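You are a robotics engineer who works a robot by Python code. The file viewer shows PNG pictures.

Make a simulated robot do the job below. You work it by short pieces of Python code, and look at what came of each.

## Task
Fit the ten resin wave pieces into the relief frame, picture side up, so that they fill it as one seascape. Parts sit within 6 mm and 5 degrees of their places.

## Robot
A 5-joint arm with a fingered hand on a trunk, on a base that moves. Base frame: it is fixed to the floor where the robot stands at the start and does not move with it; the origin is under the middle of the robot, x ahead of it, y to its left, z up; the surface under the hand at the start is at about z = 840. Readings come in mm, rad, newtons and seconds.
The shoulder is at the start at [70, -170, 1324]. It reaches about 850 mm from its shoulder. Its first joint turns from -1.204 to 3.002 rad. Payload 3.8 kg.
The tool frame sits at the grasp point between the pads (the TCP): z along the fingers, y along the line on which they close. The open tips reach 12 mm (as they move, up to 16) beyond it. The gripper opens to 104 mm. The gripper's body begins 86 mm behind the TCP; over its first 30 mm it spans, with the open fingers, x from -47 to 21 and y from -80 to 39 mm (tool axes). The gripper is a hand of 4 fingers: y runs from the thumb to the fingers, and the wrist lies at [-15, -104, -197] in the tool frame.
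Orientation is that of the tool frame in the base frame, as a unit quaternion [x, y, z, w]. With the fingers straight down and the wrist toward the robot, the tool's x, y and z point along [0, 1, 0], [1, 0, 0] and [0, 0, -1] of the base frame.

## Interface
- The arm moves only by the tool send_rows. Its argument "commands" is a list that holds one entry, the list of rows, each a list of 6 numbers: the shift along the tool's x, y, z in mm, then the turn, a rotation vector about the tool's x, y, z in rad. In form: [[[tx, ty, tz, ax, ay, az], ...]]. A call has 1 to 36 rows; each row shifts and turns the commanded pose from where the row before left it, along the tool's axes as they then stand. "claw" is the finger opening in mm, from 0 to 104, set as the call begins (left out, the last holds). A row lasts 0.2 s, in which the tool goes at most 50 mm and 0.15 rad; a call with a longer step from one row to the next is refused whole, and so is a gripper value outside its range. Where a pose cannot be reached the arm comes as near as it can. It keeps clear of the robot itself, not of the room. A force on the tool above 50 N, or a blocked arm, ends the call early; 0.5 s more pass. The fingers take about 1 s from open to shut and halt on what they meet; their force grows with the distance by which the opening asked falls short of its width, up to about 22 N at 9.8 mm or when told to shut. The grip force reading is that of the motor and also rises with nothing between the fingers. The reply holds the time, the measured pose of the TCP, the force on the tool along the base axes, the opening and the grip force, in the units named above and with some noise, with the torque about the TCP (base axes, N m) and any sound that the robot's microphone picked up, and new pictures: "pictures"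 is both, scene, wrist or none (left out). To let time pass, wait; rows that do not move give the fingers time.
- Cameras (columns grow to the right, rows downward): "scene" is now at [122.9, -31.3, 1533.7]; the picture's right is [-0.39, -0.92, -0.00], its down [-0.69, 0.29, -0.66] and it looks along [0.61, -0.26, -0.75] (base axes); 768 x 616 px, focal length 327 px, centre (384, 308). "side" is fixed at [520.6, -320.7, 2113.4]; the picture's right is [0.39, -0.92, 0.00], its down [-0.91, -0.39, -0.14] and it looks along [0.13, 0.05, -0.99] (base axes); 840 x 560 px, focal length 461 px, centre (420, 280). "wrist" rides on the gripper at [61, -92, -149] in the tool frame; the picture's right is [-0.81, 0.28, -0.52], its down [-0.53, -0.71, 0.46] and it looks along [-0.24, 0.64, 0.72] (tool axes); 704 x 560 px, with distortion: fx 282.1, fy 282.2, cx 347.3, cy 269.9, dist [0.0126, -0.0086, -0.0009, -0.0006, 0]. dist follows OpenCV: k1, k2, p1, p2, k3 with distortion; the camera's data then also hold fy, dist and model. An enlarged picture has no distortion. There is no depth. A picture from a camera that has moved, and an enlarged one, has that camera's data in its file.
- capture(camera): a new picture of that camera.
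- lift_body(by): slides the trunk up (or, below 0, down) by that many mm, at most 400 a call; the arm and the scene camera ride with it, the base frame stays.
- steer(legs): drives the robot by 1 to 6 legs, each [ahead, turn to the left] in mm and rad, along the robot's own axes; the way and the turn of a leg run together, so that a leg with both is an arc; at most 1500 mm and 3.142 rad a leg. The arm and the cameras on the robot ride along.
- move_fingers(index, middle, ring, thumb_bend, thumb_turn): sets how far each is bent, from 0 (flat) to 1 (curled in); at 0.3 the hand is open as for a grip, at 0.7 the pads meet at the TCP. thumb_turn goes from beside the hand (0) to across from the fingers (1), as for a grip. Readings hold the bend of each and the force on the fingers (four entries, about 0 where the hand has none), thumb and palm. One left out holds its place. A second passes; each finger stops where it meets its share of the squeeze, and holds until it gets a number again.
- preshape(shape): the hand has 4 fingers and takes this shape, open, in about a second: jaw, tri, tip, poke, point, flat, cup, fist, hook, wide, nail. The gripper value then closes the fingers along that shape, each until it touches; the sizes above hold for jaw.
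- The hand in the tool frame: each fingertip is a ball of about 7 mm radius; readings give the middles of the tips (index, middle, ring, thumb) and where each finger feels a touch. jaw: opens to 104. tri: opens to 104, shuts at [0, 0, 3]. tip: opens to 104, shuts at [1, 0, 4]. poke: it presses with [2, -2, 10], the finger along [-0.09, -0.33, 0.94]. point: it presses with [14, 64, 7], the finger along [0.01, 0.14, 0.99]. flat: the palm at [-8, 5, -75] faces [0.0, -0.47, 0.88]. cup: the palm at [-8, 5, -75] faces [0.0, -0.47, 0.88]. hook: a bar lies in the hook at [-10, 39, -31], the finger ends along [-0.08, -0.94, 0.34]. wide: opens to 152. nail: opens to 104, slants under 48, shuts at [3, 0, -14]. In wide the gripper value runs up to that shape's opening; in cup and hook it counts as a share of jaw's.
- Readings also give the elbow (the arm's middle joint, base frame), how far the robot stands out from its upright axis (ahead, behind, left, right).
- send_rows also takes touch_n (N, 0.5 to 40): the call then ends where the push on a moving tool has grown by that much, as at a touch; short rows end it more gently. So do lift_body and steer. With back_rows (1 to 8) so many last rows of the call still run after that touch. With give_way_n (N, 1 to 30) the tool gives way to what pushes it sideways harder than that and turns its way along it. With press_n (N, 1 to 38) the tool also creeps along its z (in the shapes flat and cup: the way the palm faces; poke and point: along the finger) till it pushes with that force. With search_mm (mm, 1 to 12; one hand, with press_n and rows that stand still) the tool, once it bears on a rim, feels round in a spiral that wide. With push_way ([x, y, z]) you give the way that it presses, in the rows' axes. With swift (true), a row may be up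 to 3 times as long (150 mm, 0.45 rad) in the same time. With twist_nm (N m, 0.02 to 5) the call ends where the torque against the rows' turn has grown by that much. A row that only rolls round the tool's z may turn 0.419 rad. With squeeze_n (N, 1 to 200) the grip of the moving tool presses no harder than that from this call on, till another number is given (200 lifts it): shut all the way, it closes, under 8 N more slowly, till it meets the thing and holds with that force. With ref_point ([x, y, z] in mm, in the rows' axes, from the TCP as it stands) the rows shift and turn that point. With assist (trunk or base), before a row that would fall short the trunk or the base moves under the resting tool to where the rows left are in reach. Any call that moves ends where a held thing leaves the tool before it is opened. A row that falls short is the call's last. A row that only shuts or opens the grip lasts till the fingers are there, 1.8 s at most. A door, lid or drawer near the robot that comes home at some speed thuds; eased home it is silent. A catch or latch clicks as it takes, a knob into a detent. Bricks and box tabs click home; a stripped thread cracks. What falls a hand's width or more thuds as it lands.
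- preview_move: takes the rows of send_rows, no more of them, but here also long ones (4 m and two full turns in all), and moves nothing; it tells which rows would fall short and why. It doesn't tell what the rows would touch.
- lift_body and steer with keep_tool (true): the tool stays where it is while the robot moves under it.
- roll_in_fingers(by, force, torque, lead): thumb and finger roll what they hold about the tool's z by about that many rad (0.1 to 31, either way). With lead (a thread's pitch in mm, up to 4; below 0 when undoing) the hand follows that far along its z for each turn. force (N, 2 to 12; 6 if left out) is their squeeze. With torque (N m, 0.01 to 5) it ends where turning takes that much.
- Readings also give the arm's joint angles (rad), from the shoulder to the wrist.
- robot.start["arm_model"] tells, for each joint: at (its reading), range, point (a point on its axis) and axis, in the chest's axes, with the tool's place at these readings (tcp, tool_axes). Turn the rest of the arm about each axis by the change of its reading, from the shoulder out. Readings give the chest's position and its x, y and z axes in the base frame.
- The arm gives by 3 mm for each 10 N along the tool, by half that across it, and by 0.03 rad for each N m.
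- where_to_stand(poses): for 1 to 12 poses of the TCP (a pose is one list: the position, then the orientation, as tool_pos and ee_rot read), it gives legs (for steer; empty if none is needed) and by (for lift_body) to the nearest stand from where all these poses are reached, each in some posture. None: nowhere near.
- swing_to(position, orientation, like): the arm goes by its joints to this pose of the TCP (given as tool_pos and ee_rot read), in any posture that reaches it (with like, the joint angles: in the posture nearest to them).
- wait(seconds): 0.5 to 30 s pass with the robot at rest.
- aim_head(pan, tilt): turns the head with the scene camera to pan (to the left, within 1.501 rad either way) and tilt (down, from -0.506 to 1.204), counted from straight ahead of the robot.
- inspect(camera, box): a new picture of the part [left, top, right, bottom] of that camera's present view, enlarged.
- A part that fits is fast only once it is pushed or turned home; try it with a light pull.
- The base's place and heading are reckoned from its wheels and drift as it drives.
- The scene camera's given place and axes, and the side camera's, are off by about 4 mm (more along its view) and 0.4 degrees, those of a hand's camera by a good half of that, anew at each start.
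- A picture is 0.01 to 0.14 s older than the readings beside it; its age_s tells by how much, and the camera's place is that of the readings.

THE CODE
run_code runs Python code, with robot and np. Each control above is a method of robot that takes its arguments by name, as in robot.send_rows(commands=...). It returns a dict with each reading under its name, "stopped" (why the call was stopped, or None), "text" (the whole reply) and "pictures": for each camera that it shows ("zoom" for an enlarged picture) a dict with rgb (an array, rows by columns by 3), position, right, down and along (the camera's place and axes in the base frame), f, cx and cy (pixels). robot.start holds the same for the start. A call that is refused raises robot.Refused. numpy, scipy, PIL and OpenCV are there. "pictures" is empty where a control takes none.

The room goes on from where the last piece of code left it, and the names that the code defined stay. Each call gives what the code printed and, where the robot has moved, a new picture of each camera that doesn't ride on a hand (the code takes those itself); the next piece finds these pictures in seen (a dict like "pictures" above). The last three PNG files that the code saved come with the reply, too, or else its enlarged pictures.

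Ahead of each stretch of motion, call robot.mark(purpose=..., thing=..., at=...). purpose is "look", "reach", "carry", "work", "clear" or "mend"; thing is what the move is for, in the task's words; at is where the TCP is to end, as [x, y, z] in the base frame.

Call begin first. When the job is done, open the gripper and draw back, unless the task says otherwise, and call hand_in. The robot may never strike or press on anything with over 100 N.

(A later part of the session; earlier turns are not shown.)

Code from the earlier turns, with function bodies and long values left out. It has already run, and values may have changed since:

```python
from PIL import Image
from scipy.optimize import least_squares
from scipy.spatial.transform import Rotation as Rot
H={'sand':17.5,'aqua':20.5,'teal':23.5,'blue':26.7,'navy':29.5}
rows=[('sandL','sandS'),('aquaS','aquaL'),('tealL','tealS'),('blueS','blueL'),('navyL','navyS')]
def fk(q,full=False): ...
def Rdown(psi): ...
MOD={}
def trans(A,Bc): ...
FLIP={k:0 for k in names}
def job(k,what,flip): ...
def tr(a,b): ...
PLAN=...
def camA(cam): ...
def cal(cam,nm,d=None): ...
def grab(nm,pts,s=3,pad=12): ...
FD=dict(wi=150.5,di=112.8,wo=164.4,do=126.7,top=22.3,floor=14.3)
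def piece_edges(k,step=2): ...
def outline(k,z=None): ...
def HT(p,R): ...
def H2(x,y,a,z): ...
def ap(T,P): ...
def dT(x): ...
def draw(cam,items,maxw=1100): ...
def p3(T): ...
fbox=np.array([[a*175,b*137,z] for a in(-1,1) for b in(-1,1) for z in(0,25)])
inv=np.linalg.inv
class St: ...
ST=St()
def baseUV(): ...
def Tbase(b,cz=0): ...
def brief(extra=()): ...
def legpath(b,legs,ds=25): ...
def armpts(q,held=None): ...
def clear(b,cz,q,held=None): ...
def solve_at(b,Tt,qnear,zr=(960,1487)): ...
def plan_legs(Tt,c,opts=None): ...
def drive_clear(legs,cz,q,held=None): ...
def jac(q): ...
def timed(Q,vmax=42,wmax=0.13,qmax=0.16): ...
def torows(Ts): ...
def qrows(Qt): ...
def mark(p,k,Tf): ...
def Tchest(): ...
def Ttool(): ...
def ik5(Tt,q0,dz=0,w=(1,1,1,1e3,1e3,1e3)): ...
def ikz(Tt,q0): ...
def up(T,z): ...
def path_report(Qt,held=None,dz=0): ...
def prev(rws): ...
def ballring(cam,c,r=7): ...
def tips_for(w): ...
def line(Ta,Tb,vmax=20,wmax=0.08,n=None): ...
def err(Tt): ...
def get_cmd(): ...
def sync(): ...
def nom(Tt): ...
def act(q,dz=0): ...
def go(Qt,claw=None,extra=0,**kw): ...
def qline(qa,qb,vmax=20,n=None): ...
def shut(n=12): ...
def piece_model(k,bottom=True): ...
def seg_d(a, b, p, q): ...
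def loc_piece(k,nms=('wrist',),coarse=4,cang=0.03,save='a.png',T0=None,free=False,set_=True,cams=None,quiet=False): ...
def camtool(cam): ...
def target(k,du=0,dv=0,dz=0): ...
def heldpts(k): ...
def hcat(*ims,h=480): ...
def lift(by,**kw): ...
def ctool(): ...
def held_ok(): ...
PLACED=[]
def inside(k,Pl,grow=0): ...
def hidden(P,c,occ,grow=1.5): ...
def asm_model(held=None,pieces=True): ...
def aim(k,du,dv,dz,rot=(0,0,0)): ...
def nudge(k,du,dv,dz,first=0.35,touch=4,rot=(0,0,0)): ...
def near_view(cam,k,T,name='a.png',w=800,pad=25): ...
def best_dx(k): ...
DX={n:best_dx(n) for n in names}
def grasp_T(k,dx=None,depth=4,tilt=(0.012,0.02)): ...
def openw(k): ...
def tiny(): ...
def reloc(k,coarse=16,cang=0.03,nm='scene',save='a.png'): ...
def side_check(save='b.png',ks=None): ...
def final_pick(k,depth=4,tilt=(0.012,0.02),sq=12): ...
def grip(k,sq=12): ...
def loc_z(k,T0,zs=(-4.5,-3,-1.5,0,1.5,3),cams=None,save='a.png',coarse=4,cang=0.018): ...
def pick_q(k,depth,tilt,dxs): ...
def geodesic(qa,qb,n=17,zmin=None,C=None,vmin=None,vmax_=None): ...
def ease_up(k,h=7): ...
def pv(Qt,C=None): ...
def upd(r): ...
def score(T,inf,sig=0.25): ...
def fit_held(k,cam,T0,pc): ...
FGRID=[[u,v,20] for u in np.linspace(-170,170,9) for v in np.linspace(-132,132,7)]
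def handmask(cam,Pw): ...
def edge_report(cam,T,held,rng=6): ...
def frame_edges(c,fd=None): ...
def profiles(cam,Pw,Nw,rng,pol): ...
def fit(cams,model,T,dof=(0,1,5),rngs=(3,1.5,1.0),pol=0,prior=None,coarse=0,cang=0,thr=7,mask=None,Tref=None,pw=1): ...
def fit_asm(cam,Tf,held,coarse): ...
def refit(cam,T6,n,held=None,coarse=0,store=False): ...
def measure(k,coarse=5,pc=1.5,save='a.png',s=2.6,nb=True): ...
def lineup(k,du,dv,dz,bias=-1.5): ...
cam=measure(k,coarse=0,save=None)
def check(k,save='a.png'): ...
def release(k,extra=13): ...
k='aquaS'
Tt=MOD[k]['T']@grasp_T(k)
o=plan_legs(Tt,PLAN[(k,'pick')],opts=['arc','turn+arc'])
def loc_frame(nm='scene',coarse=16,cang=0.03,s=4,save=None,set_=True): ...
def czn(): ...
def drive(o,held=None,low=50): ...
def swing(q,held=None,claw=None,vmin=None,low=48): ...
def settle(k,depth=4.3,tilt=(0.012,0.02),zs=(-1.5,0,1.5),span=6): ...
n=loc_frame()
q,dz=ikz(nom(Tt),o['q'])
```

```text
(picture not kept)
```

```python
def wloc(k,zs=(-1.5,0,1.5),coarse=6,save=None):
    T,cams=loc_z(k,ST.TF@MOD[k]['T'],zs=zs,coarse=coarse,save=save); ST.TF=H2(*p3(T),T[2,3])@inv(MOD[k]['T'])
def depths(k): 
    tp=tips_for(DX[k][2]); return MOD[k]['h']-ap(inv(MOD[k]['T'])@Ttool(),tp)[:,2]
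def down_to_grip(k,depth=4.3,tilt=(0.012,0.02)):
    wloc(k); Tt=MOD[k]['T']@grasp_T(k,depth=depth,tilt=tilt); e=inv(Tt)@up(Ttool(),Tt[2,3]-Ttool()[2,3]); ev=np.degrees(Rot.from_matrix(e[:3,:3]).as_rotvec())
    print('  off the grasp (tool x,y)',e[:2,3],ev)
    if abs(e[0,3])>5 or abs(e[1,3])>3.0 or np.abs(ev).max()>2:
        sync(); q,dz=ikz(nom(Tt),ST.qc); assert act(q)[2,3]>Tt[2,3]+18; go(qline(ST.qc,q,vmax=12))
    lift(depths(k)[3]-depth-0.5); wloc(k,zs=(0,),coarse=2.5); d=depths(k); print('  tip depths',d)
    if abs(d[3]-depth)>0.9:
        sync(); q,e=ik5(up(Tchest()@HT(*fk(ST.qc)),d[3]-depth),ST.qc,w=(.3,.3,1,200,200,200)); go(qline(ST.qc,q,vmax=8)); wloc(k,zs=(0,),coarse=2.5); print('  tip depths',depths(k))
def grip(k,sq=12):
    upd(robot.send_rows(commands=[[[0]*6]*3],claw=0,squeeze_n=sq)); brief(['fingertips','finger forces'])
    T0=ST.TF@MOD[k]['T']; cam=grab('wrist',ap(T0,np.vstack([outline(k),outline(k,0)])),s=3,pad=30)
    T,inf=fit([cam],piece_model(k),T0,coarse=6,cang=0.09,rngs=(1.0,),mask=handmask); d=p3(inv(T0)@T); print('  pushed by',d[:2],np.degrees(d[2]).round(1))
    T=fit_held(k,cam,T,1.2); ST.G=inv(ST.tool)@T
    print('  touch in piece',[None if t is None else ap(inv(ST.G),t).round(1).tolist() for t in ST.r['touch']],'h',MOD[k]['h'])
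    Image.fromarray(draw(cam,[(ap(T,piece_model(k)(ap(inv(T),cam['position']))[0][::2]),(255,0,0))],600)).save('a.png')
down_to_grip(k); d=depths(k); assert 3.2<d[3]<6
grip(k)
```

```text
aquaS [(100, [2.3, 3.1, -1.4]), (99, [2.3, 3.1, -1.4]), (99, [2.3, 3.1, -1.4])] [106]
  off the grasp (tool x,y) [ 1.47 -0.76] [-0.08  0.36 -0.19]
t 79.3 stop None | tool UVz [649.4  38.5  17.2] yaw 88.81 z-dir [ 0.58 -1.58] | base [ 961. -522.] 96.9 cz 1374.4 q [-0.92  1.25  1.27  0.23  1.38] | F [-0.7, 0.4, -0.4] w 74.5 0.0
   aquaS [(103, [0.8, 1.7, -0.5])] [118]
  tip depths [7.26 7.53 4.06 5.09]
t 81.4 stop None | tool UVz [651.2  37.9  17.4] yaw 88.89 z-dir [ 0.59 -1.59] | base [ 964. -523.] 96.9 cz 1374.3 q [-0.92  1.25  1.27  0.23  1.38] | F [-0.4, 0.5, 0.7] w 38.2 12.1
    fingertips [[6.4, 26.5, 3.5], [-11.2, 25.9, 4.0], [-27.4, 21.1, 0.9], [-0.3, -27.1, 2.7]]
    finger forces [6.8, 4.0, 0.6, 0.1, 11.3, 0.1]
   + mean force [-0.01, -0.15, 0.12]
   + touch [[5.7, 22.5, 3.6], [-9.7, 21.0, 4.2], [-26.1, 15.7, 1.0], [1.2, -21.8, 2.5]]
   + joints allow a turn about the tool's z of [0.0, 0.0]
  pushed by [-0.14 -0.62] 0.3
aquaS in hand moved by [-0.12 -0.53  0.36] [-0.35  0.32 -0.07] score [99] of [109]
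  touch in piece [[-14.8, 28.4, 13.4], [0.5, 26.9, 12.5], [17.0, 21.6, 15.4], [-10.3, -15.9, 14.6]] h 20.5
at 81 s; pictures: scene, side, a.png
```

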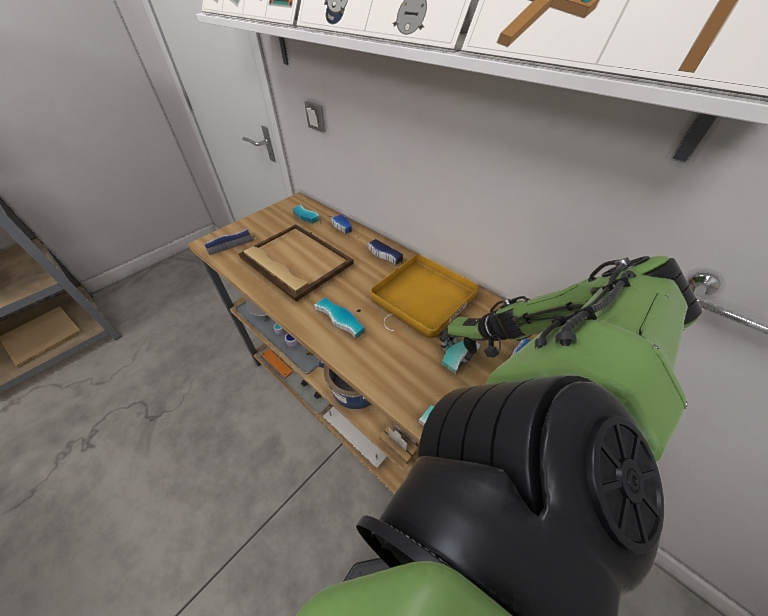

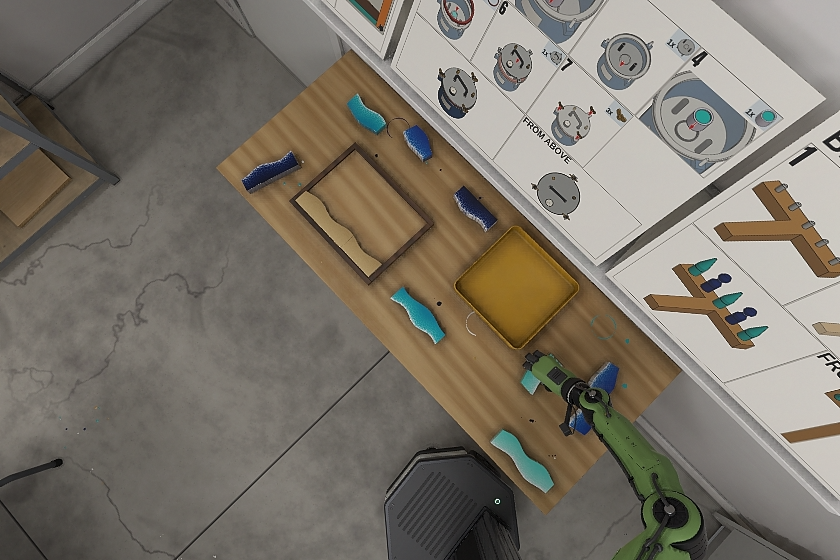

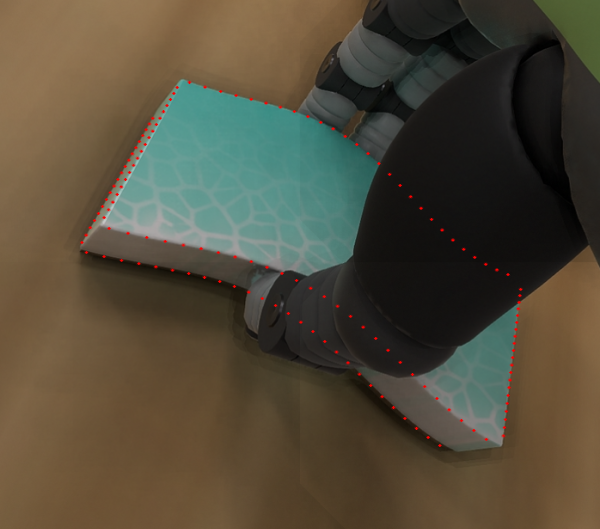

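```python
def thumb_low(k):
    """height of the thumb's lowest point over the held piece's underside"""
    tp=np.array(ST.r['fingertips']); z=ap(inv(ST.G),tp)[:,2]
    return z[3]-10.4 if not FLIP[k] else z[:3].min()-10.4
def rel_h(k):
    j=MOD[k]['row']; nb=8.0 if j==0 else H[rows[j-1][0][:4]]; return nb-thumb_low(k)+0.4
def carry(k,du,dv,opts=('arc','turn+arc'),cz=None,over=45,minlift=60):
    zr=rel_h(k); Tp=target(k,du,dv,zr)@inv(ST.G); c=PLAN[(k,'place')].copy()
    if cz: c[3]=cz
    o=plan_legs(Tp,c,opts=opts); print('  release height %.1f'%zr); return Tp,o
Tp,o=carry(k,0.2,1.5)
mark('carry',k,Tp); lift(max(60,o['cz']+45-czn())); assert held_ok()
pa=legpath(baseUV(),o['legs']); print('piece path V',[round((Tbase(b,czn())@HT(*fk(ST.q)))[1,3]) for b in pa[::4]])
drive(o,heldpts(k)); assert held_ok(); n=loc_frame(); assert n>120
sync(); q,dz=ikz(nom(Tp),o['q']); print(q,dz); swing(q,heldpts(k),vmin=-130); assert held_ok()
cam=measure(k,pc=2.5)
```

```text
arc cost 3.8 [[568.9, -0.0473]] [ 398. -578.] 94.2 cz 1361 [ 0.31  0.67  1.14 -1.41  1.45] dmin 326
turn+arc cost 5.3 [[0.0, -0.021], [564.5, -0.0171]] [ 402. -574.] 94.8 cz 1361 [ 0.31  0.67  1.14 -1.41  1.46] dmin 326
  release height 13.9
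t 82.7 stop None | tool UVz [652.7  37.5  79.4] yaw 88.81 z-dir [ 0.6  -1.59] | base [ 964. -523.] 96.9 cz 1434.1 q [-0.92  1.25  1.27  0.23  1.38] | F [-0.6, -0.6, -0.7] w 37.9 12.3
   + touch [[6.6, 22.2, 3.7], [-9.8, 19.9, 3.6], [-26.6, 14.9, 0.1], [0.5, -22.5, 3.0]]
piece path V [37, 27, 19, 11, 4, -2]
  drive: wall,low,shelf,table [218.  60.  50. 326.]
t 86.1 stop None | tool UVz [101.9  -7.6  79.7] yaw 86.40 z-dir [ 0.57 -1.6 ] | base [ 382. -579.] 94.8 cz 1433.5 q [-0.92  1.25  1.27  0.23  1.38] | F [0.2, -0.2, -0.1] w 37.9 11.9
   + touch [[6.0, 22.0, 4.0], [-10.2, 19.7, 4.3], [-26.1, 15.2, 0.1], [0.8, -22.7, 3.0]]
scene frame moved by [-0.86  1.7 ] -0.29 deg inl 301 [382]
[ 0.28  0.66  1.06 -1.33  1.47] -41.98576379594835
  swing rows 18 wall,low,shelf [266.  59. 102.] least V -130.0
Traceback (most recent call last):
  File "code72", line 16, in <module>
    sync(); q,dz=ikz(nom(Tp),o['q']); print(q,dz); swing(q,heldpts(k),vmin=-130); assert held_ok()
                                                   ~~~~~^^^^^^^^^^^^^^^^^^^^^^^^
  File "code70", line 16, in swing
    go(Qt,claw=claw); assert not ST.r['stopped']
    ~~^^^^^^^^^^^^^^
  File "code31", line 16, in go
    if not p.startswith('every row'): raise RuntimeError(p)
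                                      ^^^^^^^^^^^^^^^^^^^^^
RuntimeError: would fall short: row 3, 5, 6, 7, 10, 11, 12, 13, 14, 15, 16, 17 (row 3: the arm can't take that pose from this posture; short by 13.0 mm and 0.035 rad; another posture of the arm reaches the last pose; with assist the robot looks for a place from which the rows are in reach)
at 86 s; pictures: scene, side, 483_zoom.png, 484_zoom.png, 485_zoom.png
```

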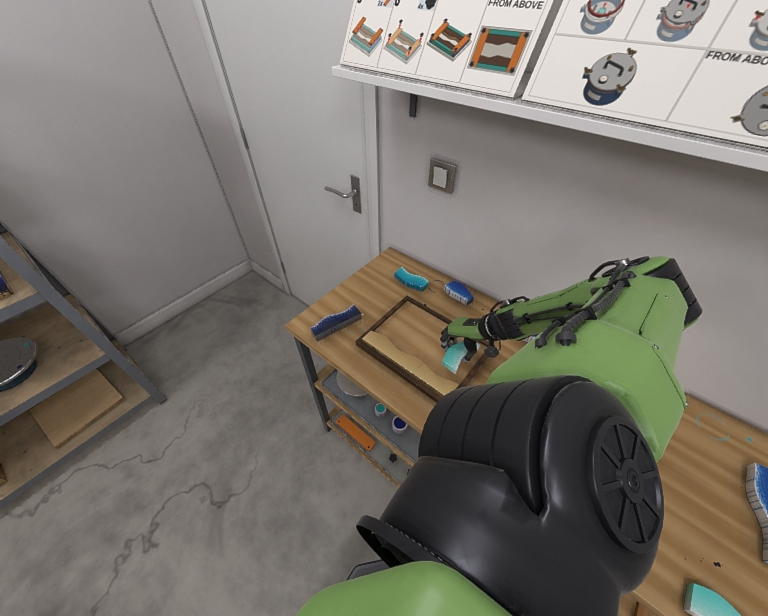

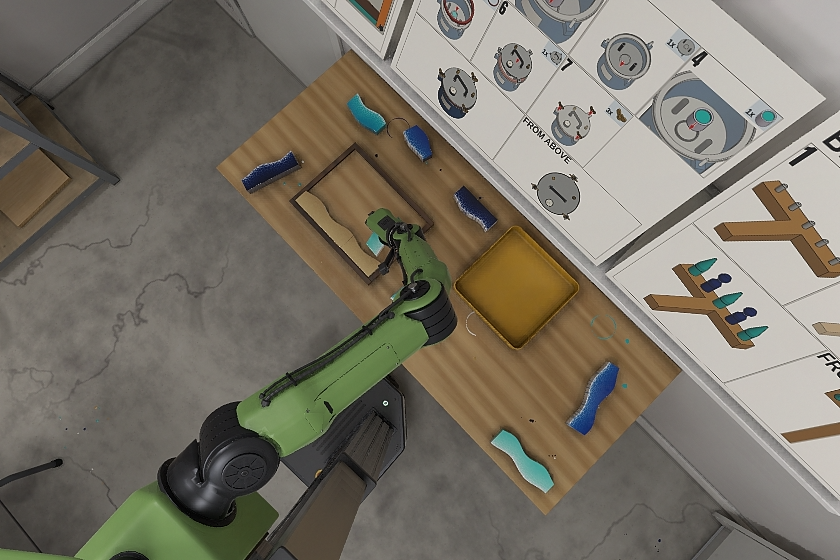

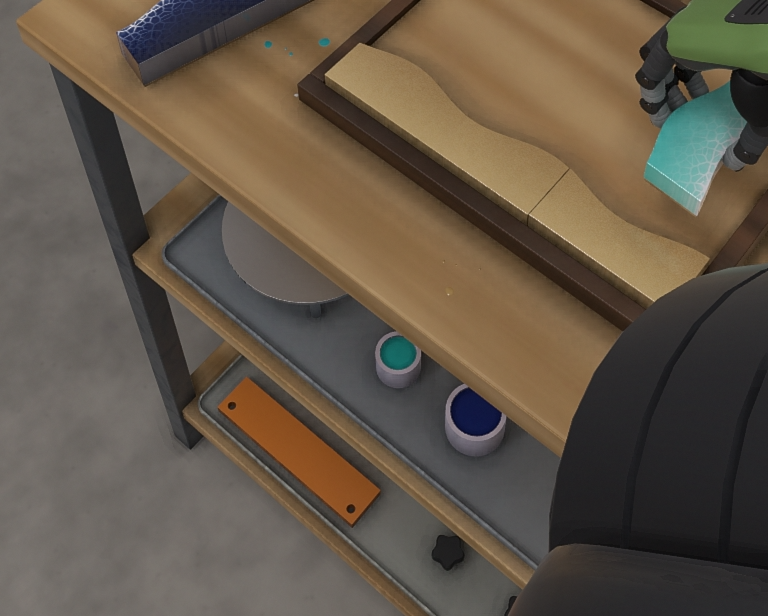

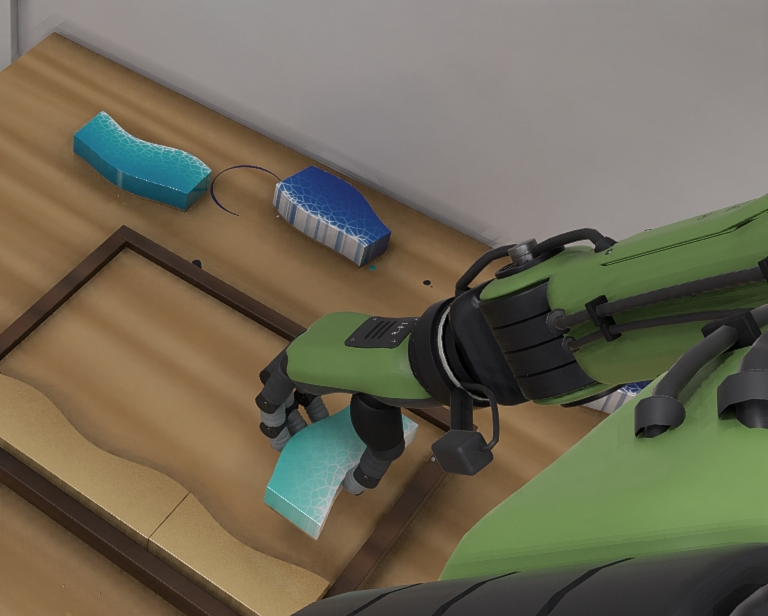

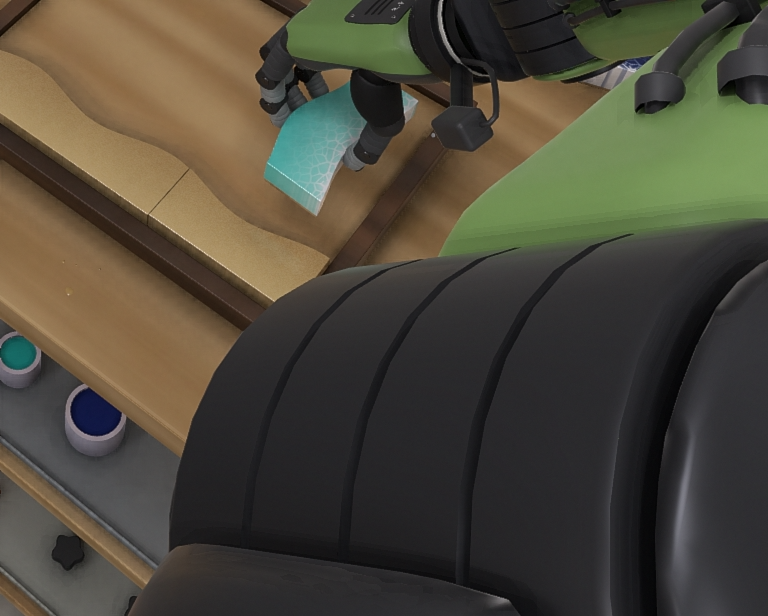

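```python
tiny(); e=sync(); print(np.degrees(e[3:]),ST.Ep,np.degrees(Rot.from_matrix(ST.ER).as_rotvec()),ST.qc-ST.q); print(ST.r['trunk travel left (down, up)'],ST.r['chest position'],ST.base)
Qg=geodesic(ST.qc,q,17,C=Tchest(),vmin=-130); Qt=timed(Qg); print(Qt[:8])
for d in ([0,0,-2],[0,0,-1],[0,0,1],[0,0,2],[2,0,0],[-2,0,0],[0,2,0],[0,-2,0]): print(d,pv(Qt,ST.chest@H2(d[0],d[1],0,d[2]))[:70])
print('slow',pv(timed(Qg,vmax=25,wmax=.08,qmax=.09))[:70])
```

```text
[-0.56 -0.65  0.32] [2.87 0.78 1.37] [ 0.46  0.62 -0.33] [-0.01  0.01 -0.    0.01  0.01]
[-886.0, 54.0] [101.8, -149.6, 1433.5] [ 103.8  -145.1     1.23]
[[-0.93  1.26  1.27  0.24  1.39]
 [-0.93  1.27  1.31  0.19  1.42]
 [-0.93  1.27  1.38  0.09  1.46]
 [-0.92  1.27  1.49 -0.06  1.52]
 [-0.91  1.26  1.59 -0.22  1.58]
 [-0.9   1.23  1.68 -0.37  1.62]
 [-0.88  1.18  1.76 -0.53  1.65]
 [-0.84  1.11  1.83 -0.68  1.67]]
[0, 0, -2] would fall short: row 1, 6, 12, 14, 16 (row 1: the arm can't take that
[0, 0, -1] would fall short: row 1 (row 1: the arm can't take that pose from this
[0, 0, 1] every row is in reach
[0, 0, 2] every row is in reach
[2, 0, 0] would fall short: row 1 (row 1: the arm can't take that pose from this
[-2, 0, 0] every row is in reach
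[0, 2, 0] every row is in reach
[0, -2, 0] would fall short: row 1 (row 1: the arm can't take that pose from this
slow would fall short: row 3, 7, 10, 17, 19, 21, 26 (row 3: the arm can't t
at 86 s; pictures: scene, side, a.png
```

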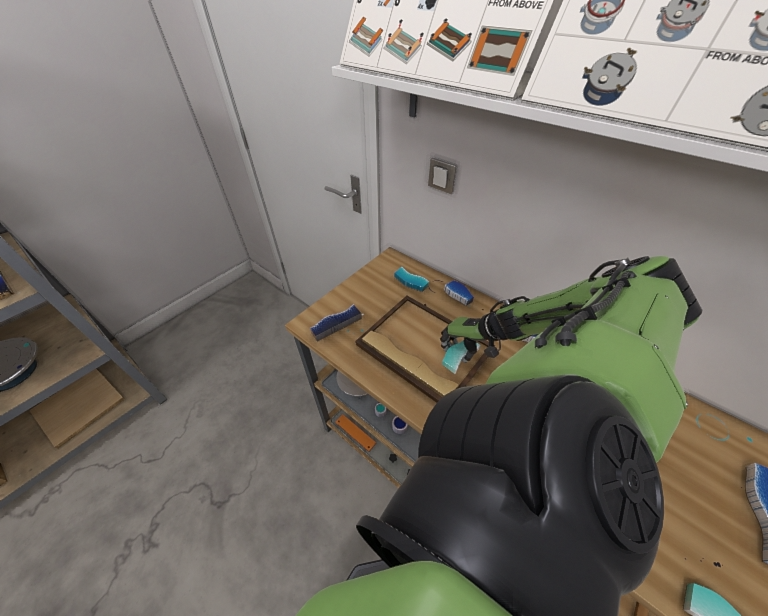

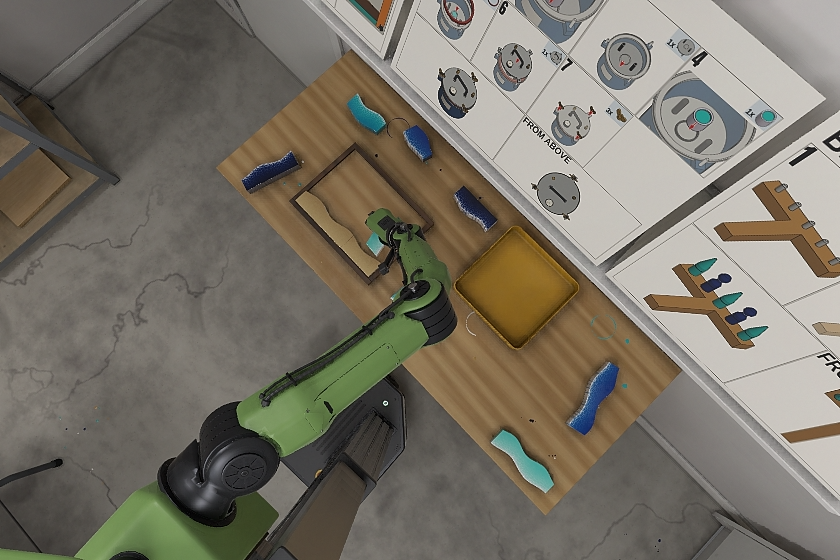

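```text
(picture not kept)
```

```python
def shifted(q,dz):
    p0,R0_=fk(q); p0=p0-[0,0,dz]; x=q.copy(); w=np.array([1,1,1,20,20,20.])
    for i in range(4):
        p,R,J=jac(x); e=np.r_[p0-p,Rot.from_matrix(R0_@R.T).as_rotvec()]; x=x+np.linalg.lstsq(J*w[:,None],e*w,rcond=None)[0]
    p,R=fk(x); return HT(p+[0,0,dz],R)
def go(Qt,claw=None,extra=0,**kw):
    def rws_(dz): return torows([ST.cmd]+[ST.chest@shifted(q,dz) for q in Qt[1:]])+[[0]*6]*extra
    def ok(dz): return prev(rws_(dz)).startswith('every row')
    good=[dz for dz in (-1.5,0,1.5) if ok(dz)]
    if len(good)<3: good+=[dz for dz in (-9,-7,-5,-3,3,5,7,9) if ok(dz)]
    if not good: raise RuntimeError(prev(rws_(0)))
    dz=min(good,key=lambda d:abs(d-np.mean(good)))
    if dz: print('  offset used',dz,'of',sorted(good))
    if claw is not None: kw['claw']=float(claw)
    upd(robot.send_rows(commands=[rws_(dz)],**kw)); brief()
def brief(extra=()):
    r=ST.r; T=inv(ST.TF)@ST.tool; b=baseUV()
    print('t',r['t'],r['stopped'] or '','| tool',T[:3,3].round(1),'yaw %.1f'%np.degrees(np.arctan2(-T[0,1],T[1,1])),'| base',b[:2].round(0),round(np.degrees(b[2]),1),'cz',czn(),'| F',r['ft_force'],'w',r['gripper_width'],r['finger_force'])
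    for k_ in extra: print('   ',k_,r.get(k_))
    for k_ in r:
        if k_ not in robot.start and k_ not in('pictures','touch','mean force') and not k_.startswith(('joints allow','stopped in')): print('   +',k_,r[k_])
ST.Ep=np.array([-1.3,0.5,-1.2]); ST.ER=np.eye(3); q,dz=ikz(nom(Tp),o['q'])
swing(q,heldpts(k),vmin=-130); assert held_ok()
cam=measure(k,pc=2.5)
```

```text
swing rows 18 wall,low,shelf [266.  58. 102.] least V -130.0
  offset used 5 of [1.5, 3, 5, 7]
t 90.2  | tool [-98.9 -39.9  85.2] yaw 0.3 | base [ 386. -579.] 95.1 cz 1433.0 | F [0.3, -0.1, -0.4] w 35.9 11.6
aquaS in hand moved by [ 0.21 -0.21 -0.97] [0.51 0.64 0.53] score [105, 105, 105] of [109]
frame moved by [-0.34  0.75  1.26] [-0.08 -0.13  0.15] score [146, 144, 132] of [272]
   sandS off its place [0.58 1.02] -0.21 deg score 131 of 200 | before [1.07 1.75]
   sandL off its place [0.15 0.22] 0.14 deg score 189 of 255 | before [0.46 0.43]
>> aquaS to its place: U 4.42 V -1.08 z 51.78 deg [0.25 0.9  0.61]
at 90 s; pictures: scene, side, a.png
```

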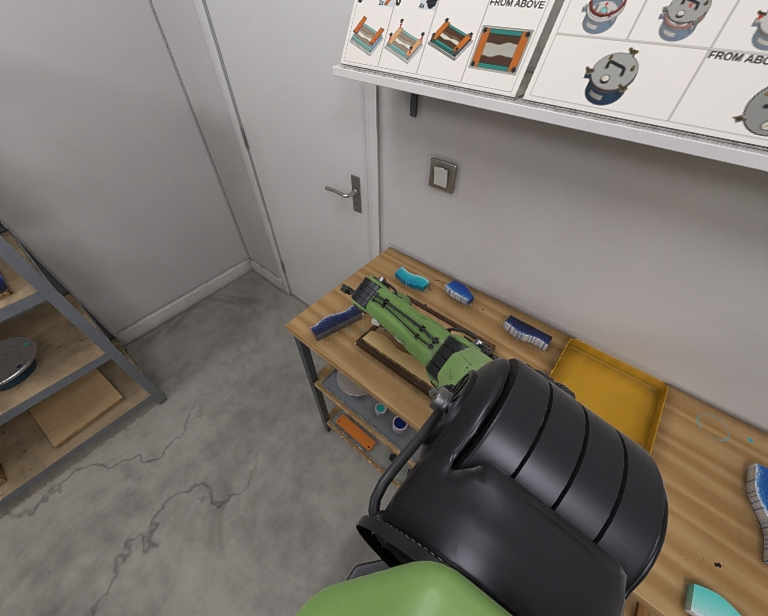

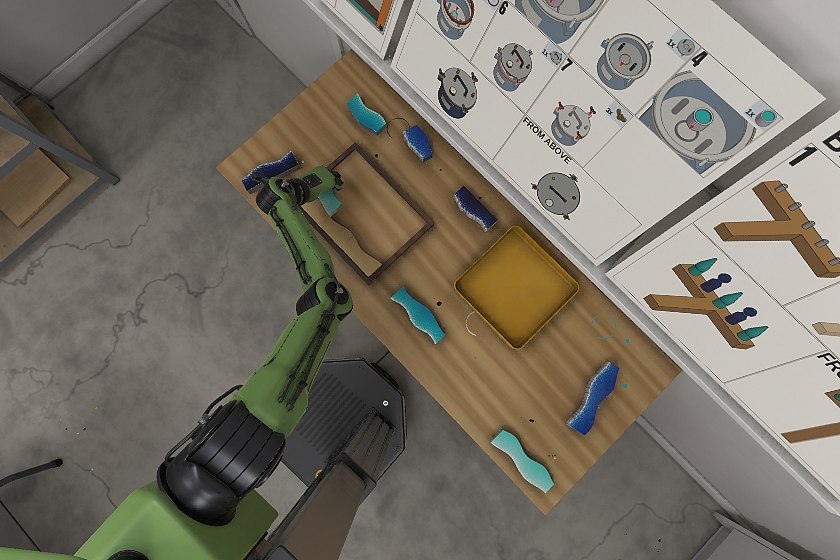

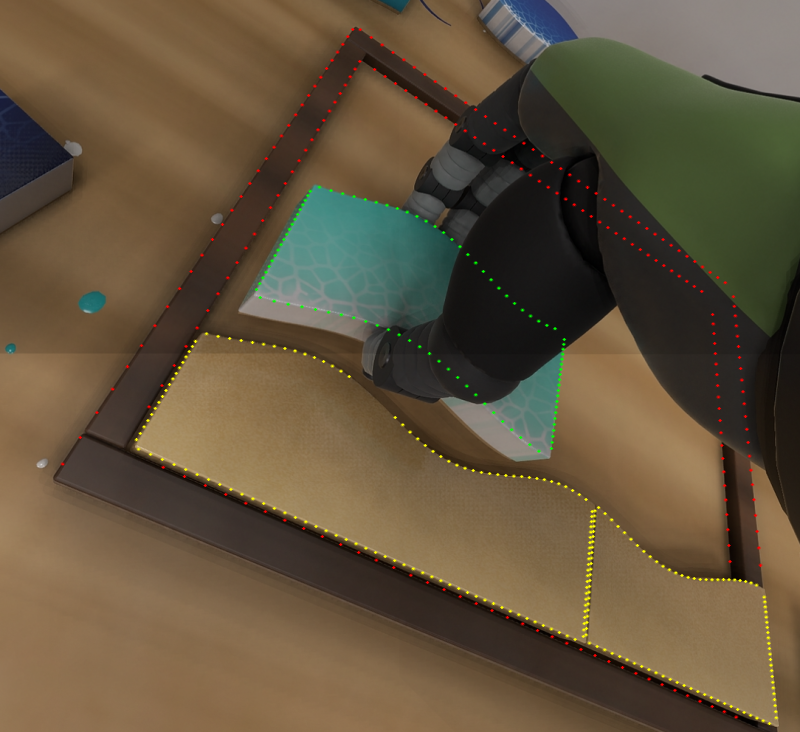

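```python
lineup(k,0.0,1.6,21.5,bias=-0.8); assert held_ok()
cam=measure(k,coarse=0,save=None,nb=False); zr=rel_h(k); print('release at',zr)
nudge(k,0.0,0.5,zr,first=0.25,touch=3.5); print(ST.r['finger forces'])
cam=measure(k,coarse=0,save=None); near_view(cam,k,ST.tool@ST.G)
```

```text
height after the arm move 60.4, trunk -39.1
t 91.8  | tool [-106.2  -37.    93.2] yaw -0.6 | base [ 385. -580.] 94.9 cz 1433.0 | F [-0.4, -0.2, -0.2] w 36.3 12.1
t 92.9  | tool [-105.3  -36.7   53.5] yaw -0.6 | base [ 385. -580.] 94.9 cz 1394.0 | F [-0.3, 0.4, -1.1] w 36.3 12.3
aquaS in hand moved by [-0.83 -0.65  0.56] [ 0.01 -0.25 -1.51] score [102] of [110]
frame moved by [-0.41  1.27 -0.23] [-0.01 -0.02  0.18] score [113] of [160]
>> aquaS to its place: U -2.81 V 0.88 z 22.24 deg [-0.04 -0.26 -1.83]
release at 13.71483280437674
  left over [-0.09 -0.04 -0.07] [ 0.14 -0.05 -0.01]
t 94.1  | tool [-100.7  -36.9   46.1] yaw 1.1 | base [ 384. -583.] 94.7 cz 1394.0 | F [-0.5, -0.6, -0.9] w 36.3 12.5
[7.0, 4.1, 0.8, 0.1, 11.9, 0.1]
aquaS in hand moved by [ 0.04  0.06 -0.05] [ 0.04  0.03 -0.  ] score [104] of [111]
frame moved by [ 0.02 -0.55  1.87] [-0.04 -0.05 -0.31] score [136] of [236]
   sandS off its place [0.84 1.16] -0.18 deg score 97 of 154 | before [1.07 1.75]
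   sandL off its place [-0.01  0.15] 0.23 deg score 189 of 245 | before [0.46 0.43]
>> aquaS to its place: U 2.05 V 2.08 z 12.70 deg [ 0.37 -0.24  0.41]
at 94 s; pictures: scene, side, a.png
```

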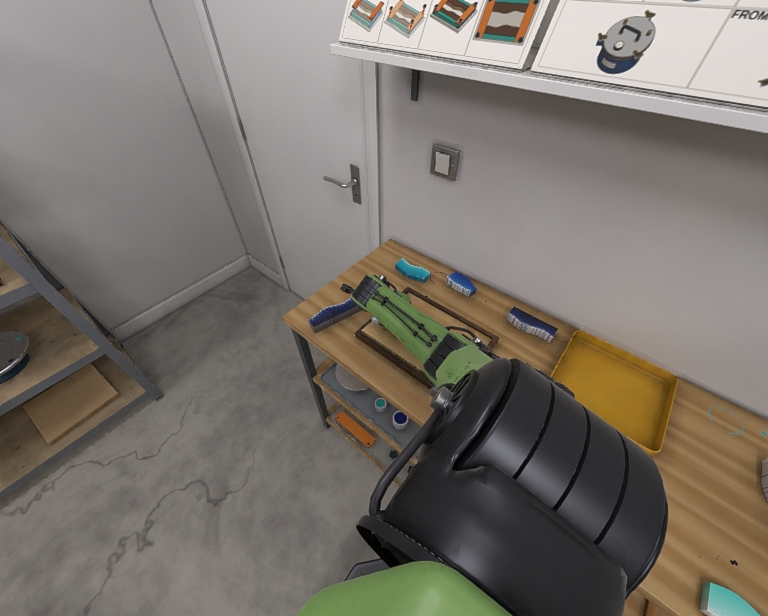

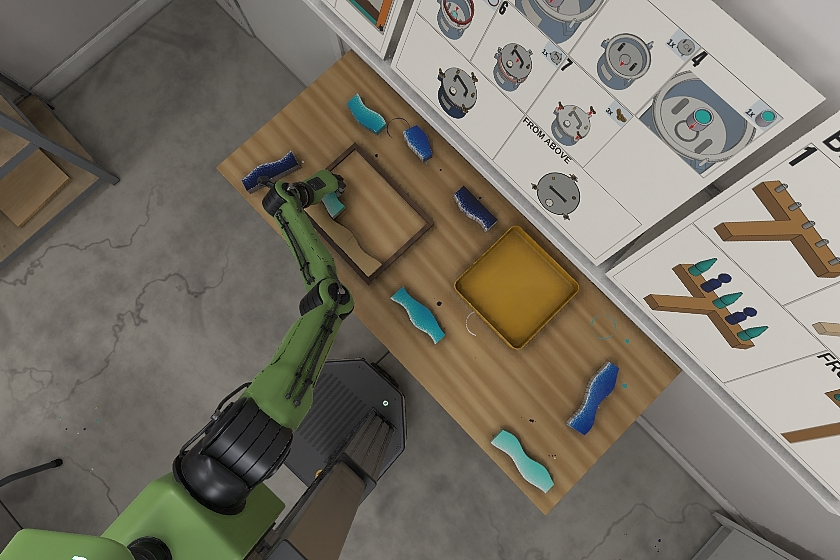

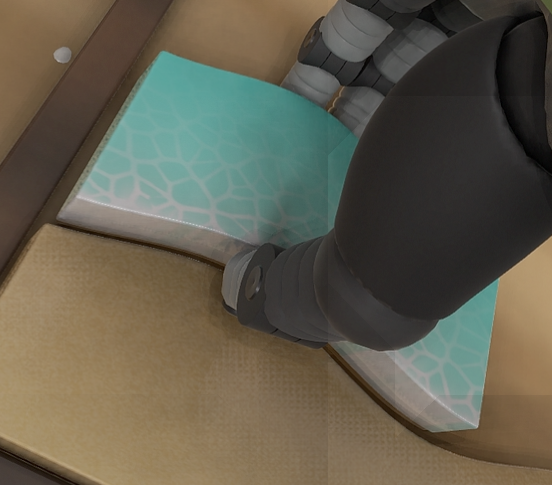

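```python
MOD['sandS']['T']=target('sandS',1.1,1.6)@H2(0,0,-0.001,0); MOD['sandL']['T']=target('sandL',0.5,0.45)@H2(0,0,0.0035,0)
_fit_asm=fit_asm; ST.useasm=True
def fit_asm(cam,Tf,held,coarse):
    T,inf,m0,scs=_fit_asm(cam,Tf,held,max(coarse,2.5))
    if ST.useasm and PLACED:
        mod=asm_model(held); pr=(30,30,1.5,.002,.002,.1)
        T,inf=fit([cam],mod,T,dof=range(6),prior=pr,rngs=(1.5,1.0,0.8),mask=handmask,Tref=Tf,pw=6); scs=scs+['all',round(score(T,inf))]; m0=mod
    return T,inf,m0,scs
cam=measure(k,coarse=0,save=None)
nudge(k,0.2,0.2,12.6,touch=3.5); print(ST.r['finger forces'])
cam=measure(k,coarse=0,save=None); near_view(cam,k,ST.tool@ST.G)
```

```text
aquaS in hand moved by [ 0.01  0.   -0.  ] [-0.02  0.01 -0.  ] score [103] of [110]
frame moved by [-0.06 -0.37  0.38] [-0.04 -0.12 -0.03] score [135, 135, 132, 'all', 275] of [472]
   sandS off its place [1.45 1.46] -0.12 deg score 127 of 152 | before [1.1 1.6]
   sandL off its place [0.14 0.42] 0.25 deg score 187 of 245 | before [0.5  0.45]
>> aquaS to its place: U 2.20 V 2.39 z 12.47 deg [ 0.36 -0.17  0.44]
  left over [-0.03 -0.01 -0.02] [ 0.04 -0.02 -0.  ]
t 94.8  | tool [-102.3  -38.7   42.8] yaw 1.0 | base [ 387. -580.] 95.1 cz 1394.0 | F [-0.2, 0.0, -0.5] w 36.3 12.3
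[7.0, 4.5, 0.8, 0.0, 12.8, 0.1]
aquaS in hand moved by [ 0.13  0.18 -0.09] [0.05 0.31 0.47] score [105] of [111]
frame moved by [ 0.01 -0.9  -0.67] [-0.11 -0.08  0.09] score [135, 135, 106, 'all', 249] of [446]
   sandS off its place [1.32 1.38] -0.10 deg score 132 of 158 | before [1.1 1.6]
   sandL off its place [0.97 0.46] 0.23 deg score 216 of 244 | before [0.5  0.45]
>> aquaS to its place: U 0.24 V 1.29 z 11.77 deg [0.14 0.42 0.33]
at 95 s; pictures: scene, side, a.png
```

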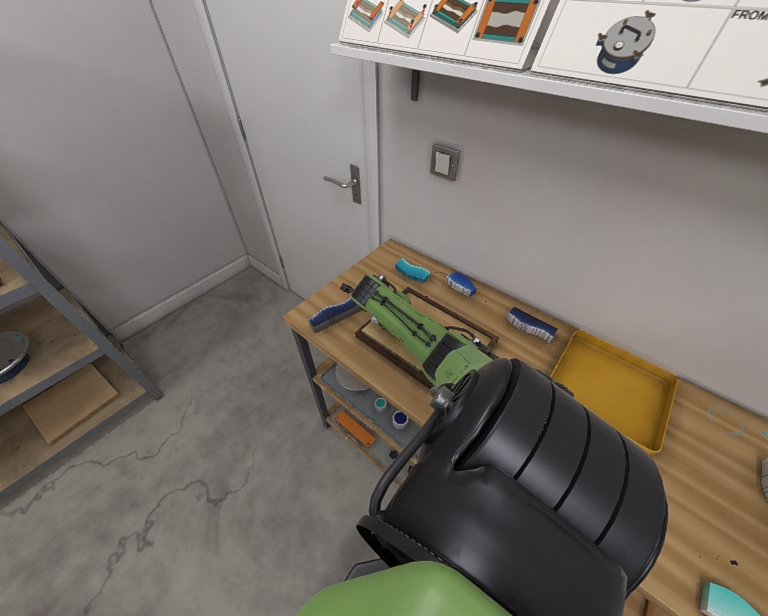

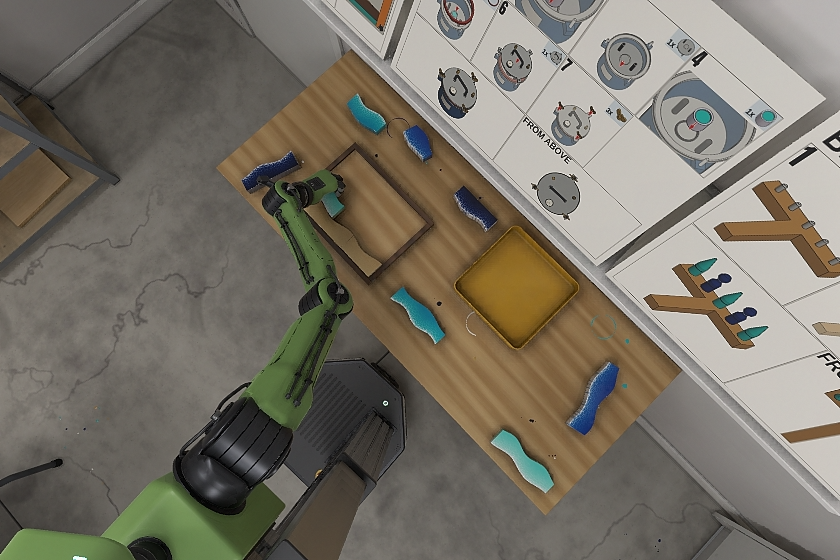

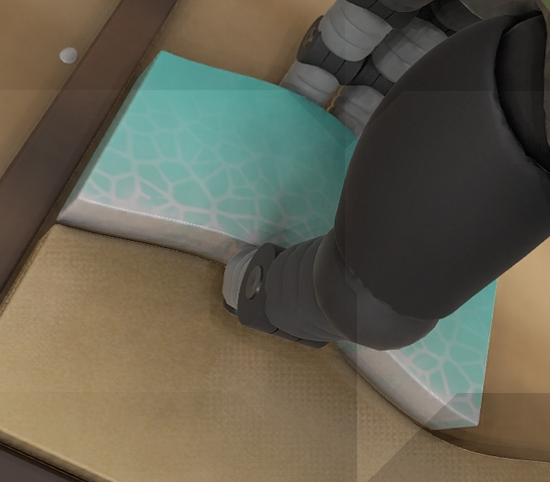

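```python
release(k)
k='aquaL'; Tt=MOD[k]['T']@grasp_T(k); o=plan_legs(Tt,PLAN[(k,'pick')],opts=['arc','turn+arc'])
```

```text
t 96.1  | tool [-103.   -39.3   43.1] yaw 0.9 | base [ 386. -579.] 95.0 cz 1394.0 | F [-0.3, 0.2, 0.2] w 48.6 0.1
    finger forces [0.0, 0.1, 0.1, 0.0, 0.6, 0.1]
frame moved by [-0.41 -0.11 -0.62] [134, 134, 101, 'all', 236] [429]
>> aquaS flat off its place [ 0.14  3.   -0.  ] [ 0.   -0.    0.33] score 76 [113]
>> aquaS free off its place [-2.28  0.24  5.25] [-0.13  4.15  0.8 ] score 102 [113]
arc cost 4.3 [[-516.5, -0.4791]] [ 892. -657.] 67.5 cz 1365 [-0.5   0.74  1.98 -1.34  1.6 ] dmin 371
turn+arc cost 5.8 [[0.0, 0.0243], [-503.0, -0.536]] [ 877. -657.] 65.7 cz 1363 [-0.51  0.75  2.   -1.33  1.58] dmin 370
at 96 s; pictures: scene, side, a.png
```

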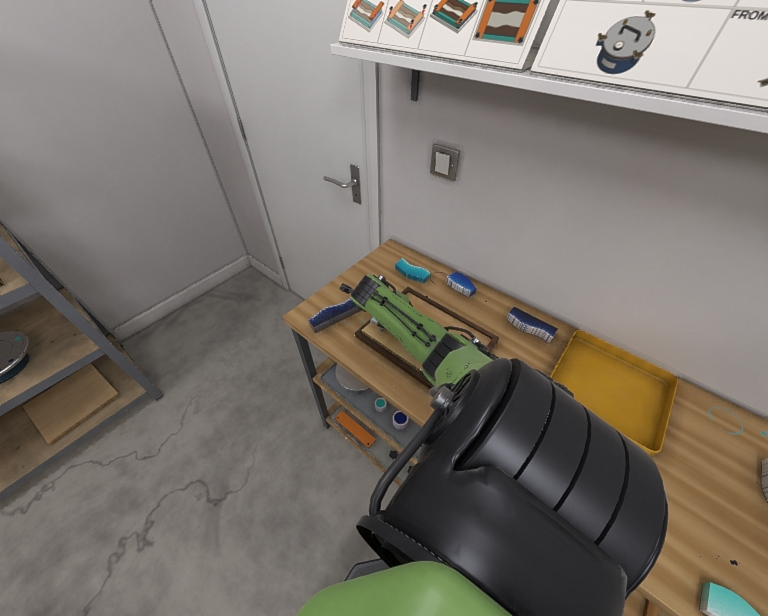

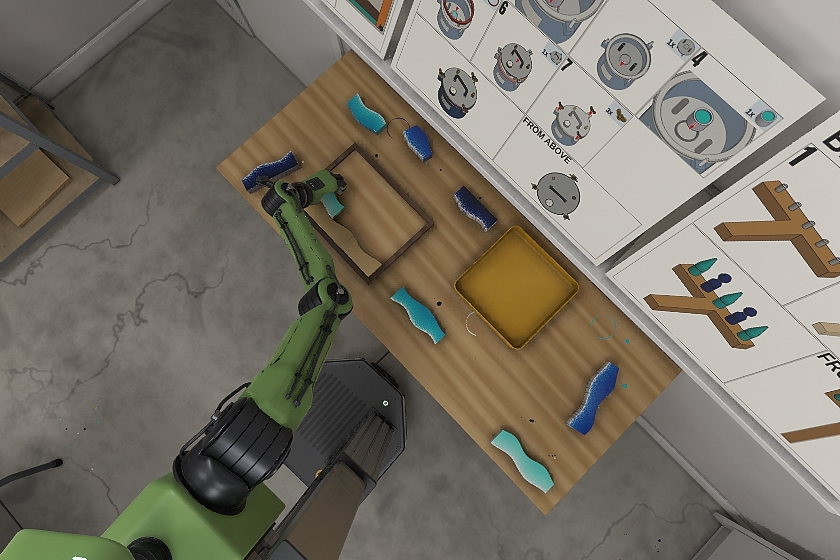

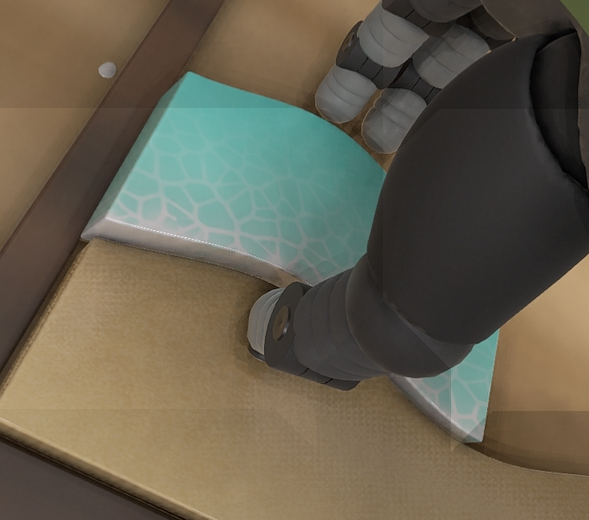

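```python
k='aquaS'; upd(robot.wait(seconds=0.5)) if False else None
tp=np.array(ST.r['fingertips']); print(tp, ap(Ttool(),tp)-[0,0,FD['floor']])
sync()
def ik_tip(i,P,q0,Rref,w=(150,150,60)):
    tp=np.array(ST.r['fingertips'])[i]
    def er(q): T=act(q); return np.r_[ap(T,tp)-P,Rot.from_matrix(T[:3,:3]@Rref.T).as_rotvec()*np.array(w)*0.1]
    so=least_squares(er,q0); return so.x,er(so.x)
Rr=Rdown(np.pi/2); fl=FD['floor']; way=[]
t0=ap(Ttool(),tp[3])
for P in ([t0[0]-4,t0[1],fl+41],[-160,-52,fl+43],[-165,-50,fl+34],[-165,-50,fl+23],[-155.5,-50,fl+23]):
    q,e=ik_tip(3,np.array(P,float),ST.qc,Rr); way.append(q); print(P,e[:3],np.degrees(e[3:]/[15,15,6]),(ap(act(q),tp)-[0,0,fl]).round(1).tolist())
tiny()
```

```text
[[  6.1  32.    3.9]
 [ -9.9  31.7   4.4]
 [-26.8  31.7   0.2]
 [ -0.1 -33.7   1.5]] [[-109.72   -7.48   24.43]
 [ -93.73   -7.54   23.67]
 [ -76.76   -7.2    27.6 ]
 [-102.44  -73.03   27.84]]
[np.float64(-106.43623459983688), np.float64(-73.0269261663478), 55.3] [0.01 0.   0.  ] [-0.72  0.3   0.89] [[-113.7, -7.5, 37.8], [-97.7, -7.5, 37.2], [-80.7, -7.2, 41.3], [-106.4, -73.0, 41.0]]
[-160, -52, 57.3] [0.04 0.   0.02] [-3.48  2.59  8.52] [[-176.0, 11.8, 37.2], [-160.2, 13.8, 35.9], [-143.3, 16.6, 39.3], [-160.0, -52.0, 43.0]]
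[-165, -50, 48.3] [ 0.05 -0.    0.03] [-3.83  3.25 10.79] [[-183.6, 13.1, 28.0], [-167.8, 15.7, 26.5], [-151.1, 19.1, 29.7], [-164.9, -50.0, 34.0]]
[-165, -50, 37.3] [ 0.06 -0.01  0.04] [-4.01  3.73 12.41] [[-185.4, 12.5, 17.0], [-169.7, 15.6, 15.4], [-153.0, 19.5, 18.3], [-164.9, -50.0, 23.0]]
[-155.5, -50, 37.3] [ 0.05 -0.    0.03] [-3.82  3.01  9.99] [[-173.2, 13.3, 16.9], [-157.4, 15.7, 15.5], [-140.6, 18.9, 18.7], [-155.5, -50.0, 23.0]]
at 96 s; pictures: scene, side, a.png
```

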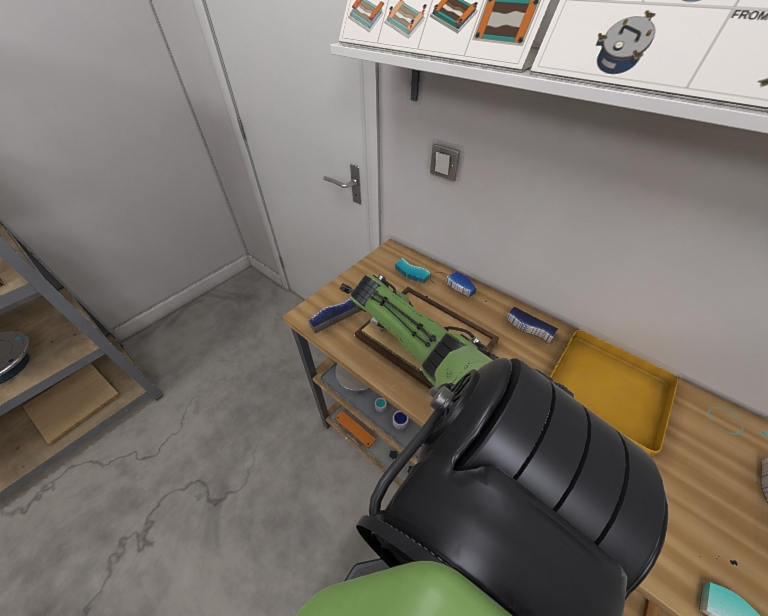

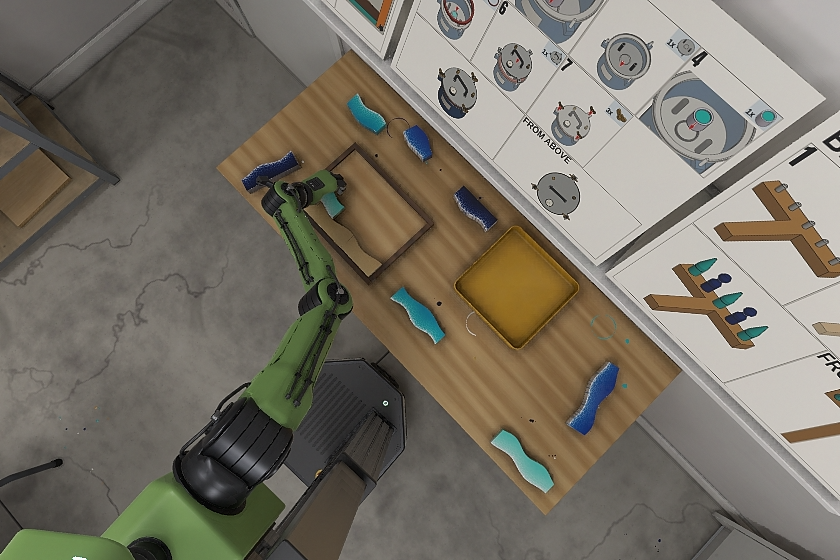

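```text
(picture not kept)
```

```python
Rr=Rot.from_rotvec([0.012,0,0]).as_matrix()@Rdown(np.pi/2); Wt=(900,80,80); way=[]
for P in ([t0[0]-4,t0[1],fl+41],[-158,-52,fl+43],[-166,-48,fl+35],[-166,-48,fl+23.5],[-155.5,-48,fl+23.5]):
    q,e=ik_tip(3,np.array(P,float),ST.qc,Rr,Wt); way.append(q); print(e[:3].round(1),np.degrees(e[3:]/Wt*10).round(1),q,(ap(act(q),tp)-[0,0,fl]).round(0).tolist())
assert (ap(act(way[3]),tp)[:,2]-fl).min()>19
mark('mend',k,act(way[4]))
go(np.vstack([ST.qc,way[0],qline(way[0],way[1],n=4)[1:],way[2],qline(way[2],way[3],n=2)[1:]]),touch_n=6)
def look(k,T0,save='a.png'):
    cam=grab('wrist',ap(ST.TF,FGRID),s=2.6,pad=10); PL=list(PLACED); PLACED[:]=[n for n in PL if n!=k]
    T6,inf,mod,scs=fit_asm(cam,ST.TF,(k,T0),3); PLACED[:]=PL; print('frame moved by',(inv(ST.TF)@T6)[:3,3],scs,inf['of']); ST.TF=H2(*p3(T6),T6[2,3])
    T,inf=fit([cam],piece_edges(k),T6@T0,dof=range(6),prior=(5,5,2,.03,.03,.1),rngs=(2,1.2,0.8,0.6),mask=handmask); rel=inv(T6)@T
    print('>>',k,'off its place',rel[:3,3]-target(k)[:3,3],np.degrees(Rot.from_matrix(rel[:3,:3]).as_rotvec()),'score',round(score(T,inf)),inf['of']); print('tips',(ap(inv(T6)@ST.tool,ST.r['fingertips'])-[0,0,fl]).round(1).tolist())
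    near_view(cam,k,T,save,pad=60); return rel
Ttilt=target(k,-2.3,0.3,5)@dT(np.r_[0,0,0,0,0.072,0.01]); rel=look(k,Ttilt)
```

```text
[0. 0. 0.] [-0.1  3.3  1.9] [ 0.24  0.68  1.15 -1.33  1.5 ] [[-115.0, -8.0, 40.0], [-99.0, -7.0, 38.0], [-82.0, -7.0, 42.0], [-106.0, -73.0, 41.0]]
[0.1 0.  0. ] [-0.2  9.7  8.8] [ 0.38  0.67  0.92 -1.05  1.39] [[-174.0, 12.0, 43.0], [-159.0, 14.0, 40.0], [-142.0, 17.0, 41.0], [-158.0, -52.0, 43.0]]
[0.1 0.  0.1] [-0.3 11.1 11.2] [ 0.41  0.66  0.84 -0.95  1.35] [[-185.0, 15.0, 36.0], [-170.0, 18.0, 32.0], [-152.0, 21.0, 33.0], [-166.0, -48.0, 35.0]]
[0.1 0.  0.1] [-0.3 11.7 13.1] [ 0.41  0.65  0.79 -0.87  1.33] [[-187.0, 15.0, 24.0], [-172.0, 18.0, 21.0], [-155.0, 22.0, 21.0], [-166.0, -48.0, 24.0]]
[0.1 0.  0.1] [-0.3 10.7 11.1] [ 0.38  0.66  0.84 -0.93  1.37] [[-174.0, 15.0, 24.0], [-159.0, 18.0, 21.0], [-142.0, 21.0, 22.0], [-155.0, -48.0, 24.0]]
t 100.6  | tool [-173.3  -14.6   40. ] yaw 12.9 | base [ 386. -579.] 95.0 cz 1394.0 | F [0.0, -0.1, 0.0] w 48.6 0.0
frame moved by [ 0.35 -0.9  -0.28] [12, 12, 12, 'all', 41] [214]
>> aquaS off its place [-3.34  0.72  4.65] [-0.18  4.56  1.07] score 132 [145]
tips [[-187.5, 15.0, 24.4], [-172.3, 18.4, 20.7], [-155.4, 22.3, 21.5], [-167.1, -46.5, 22.0]]
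at 101 s; pictures: scene, side, a.png
```

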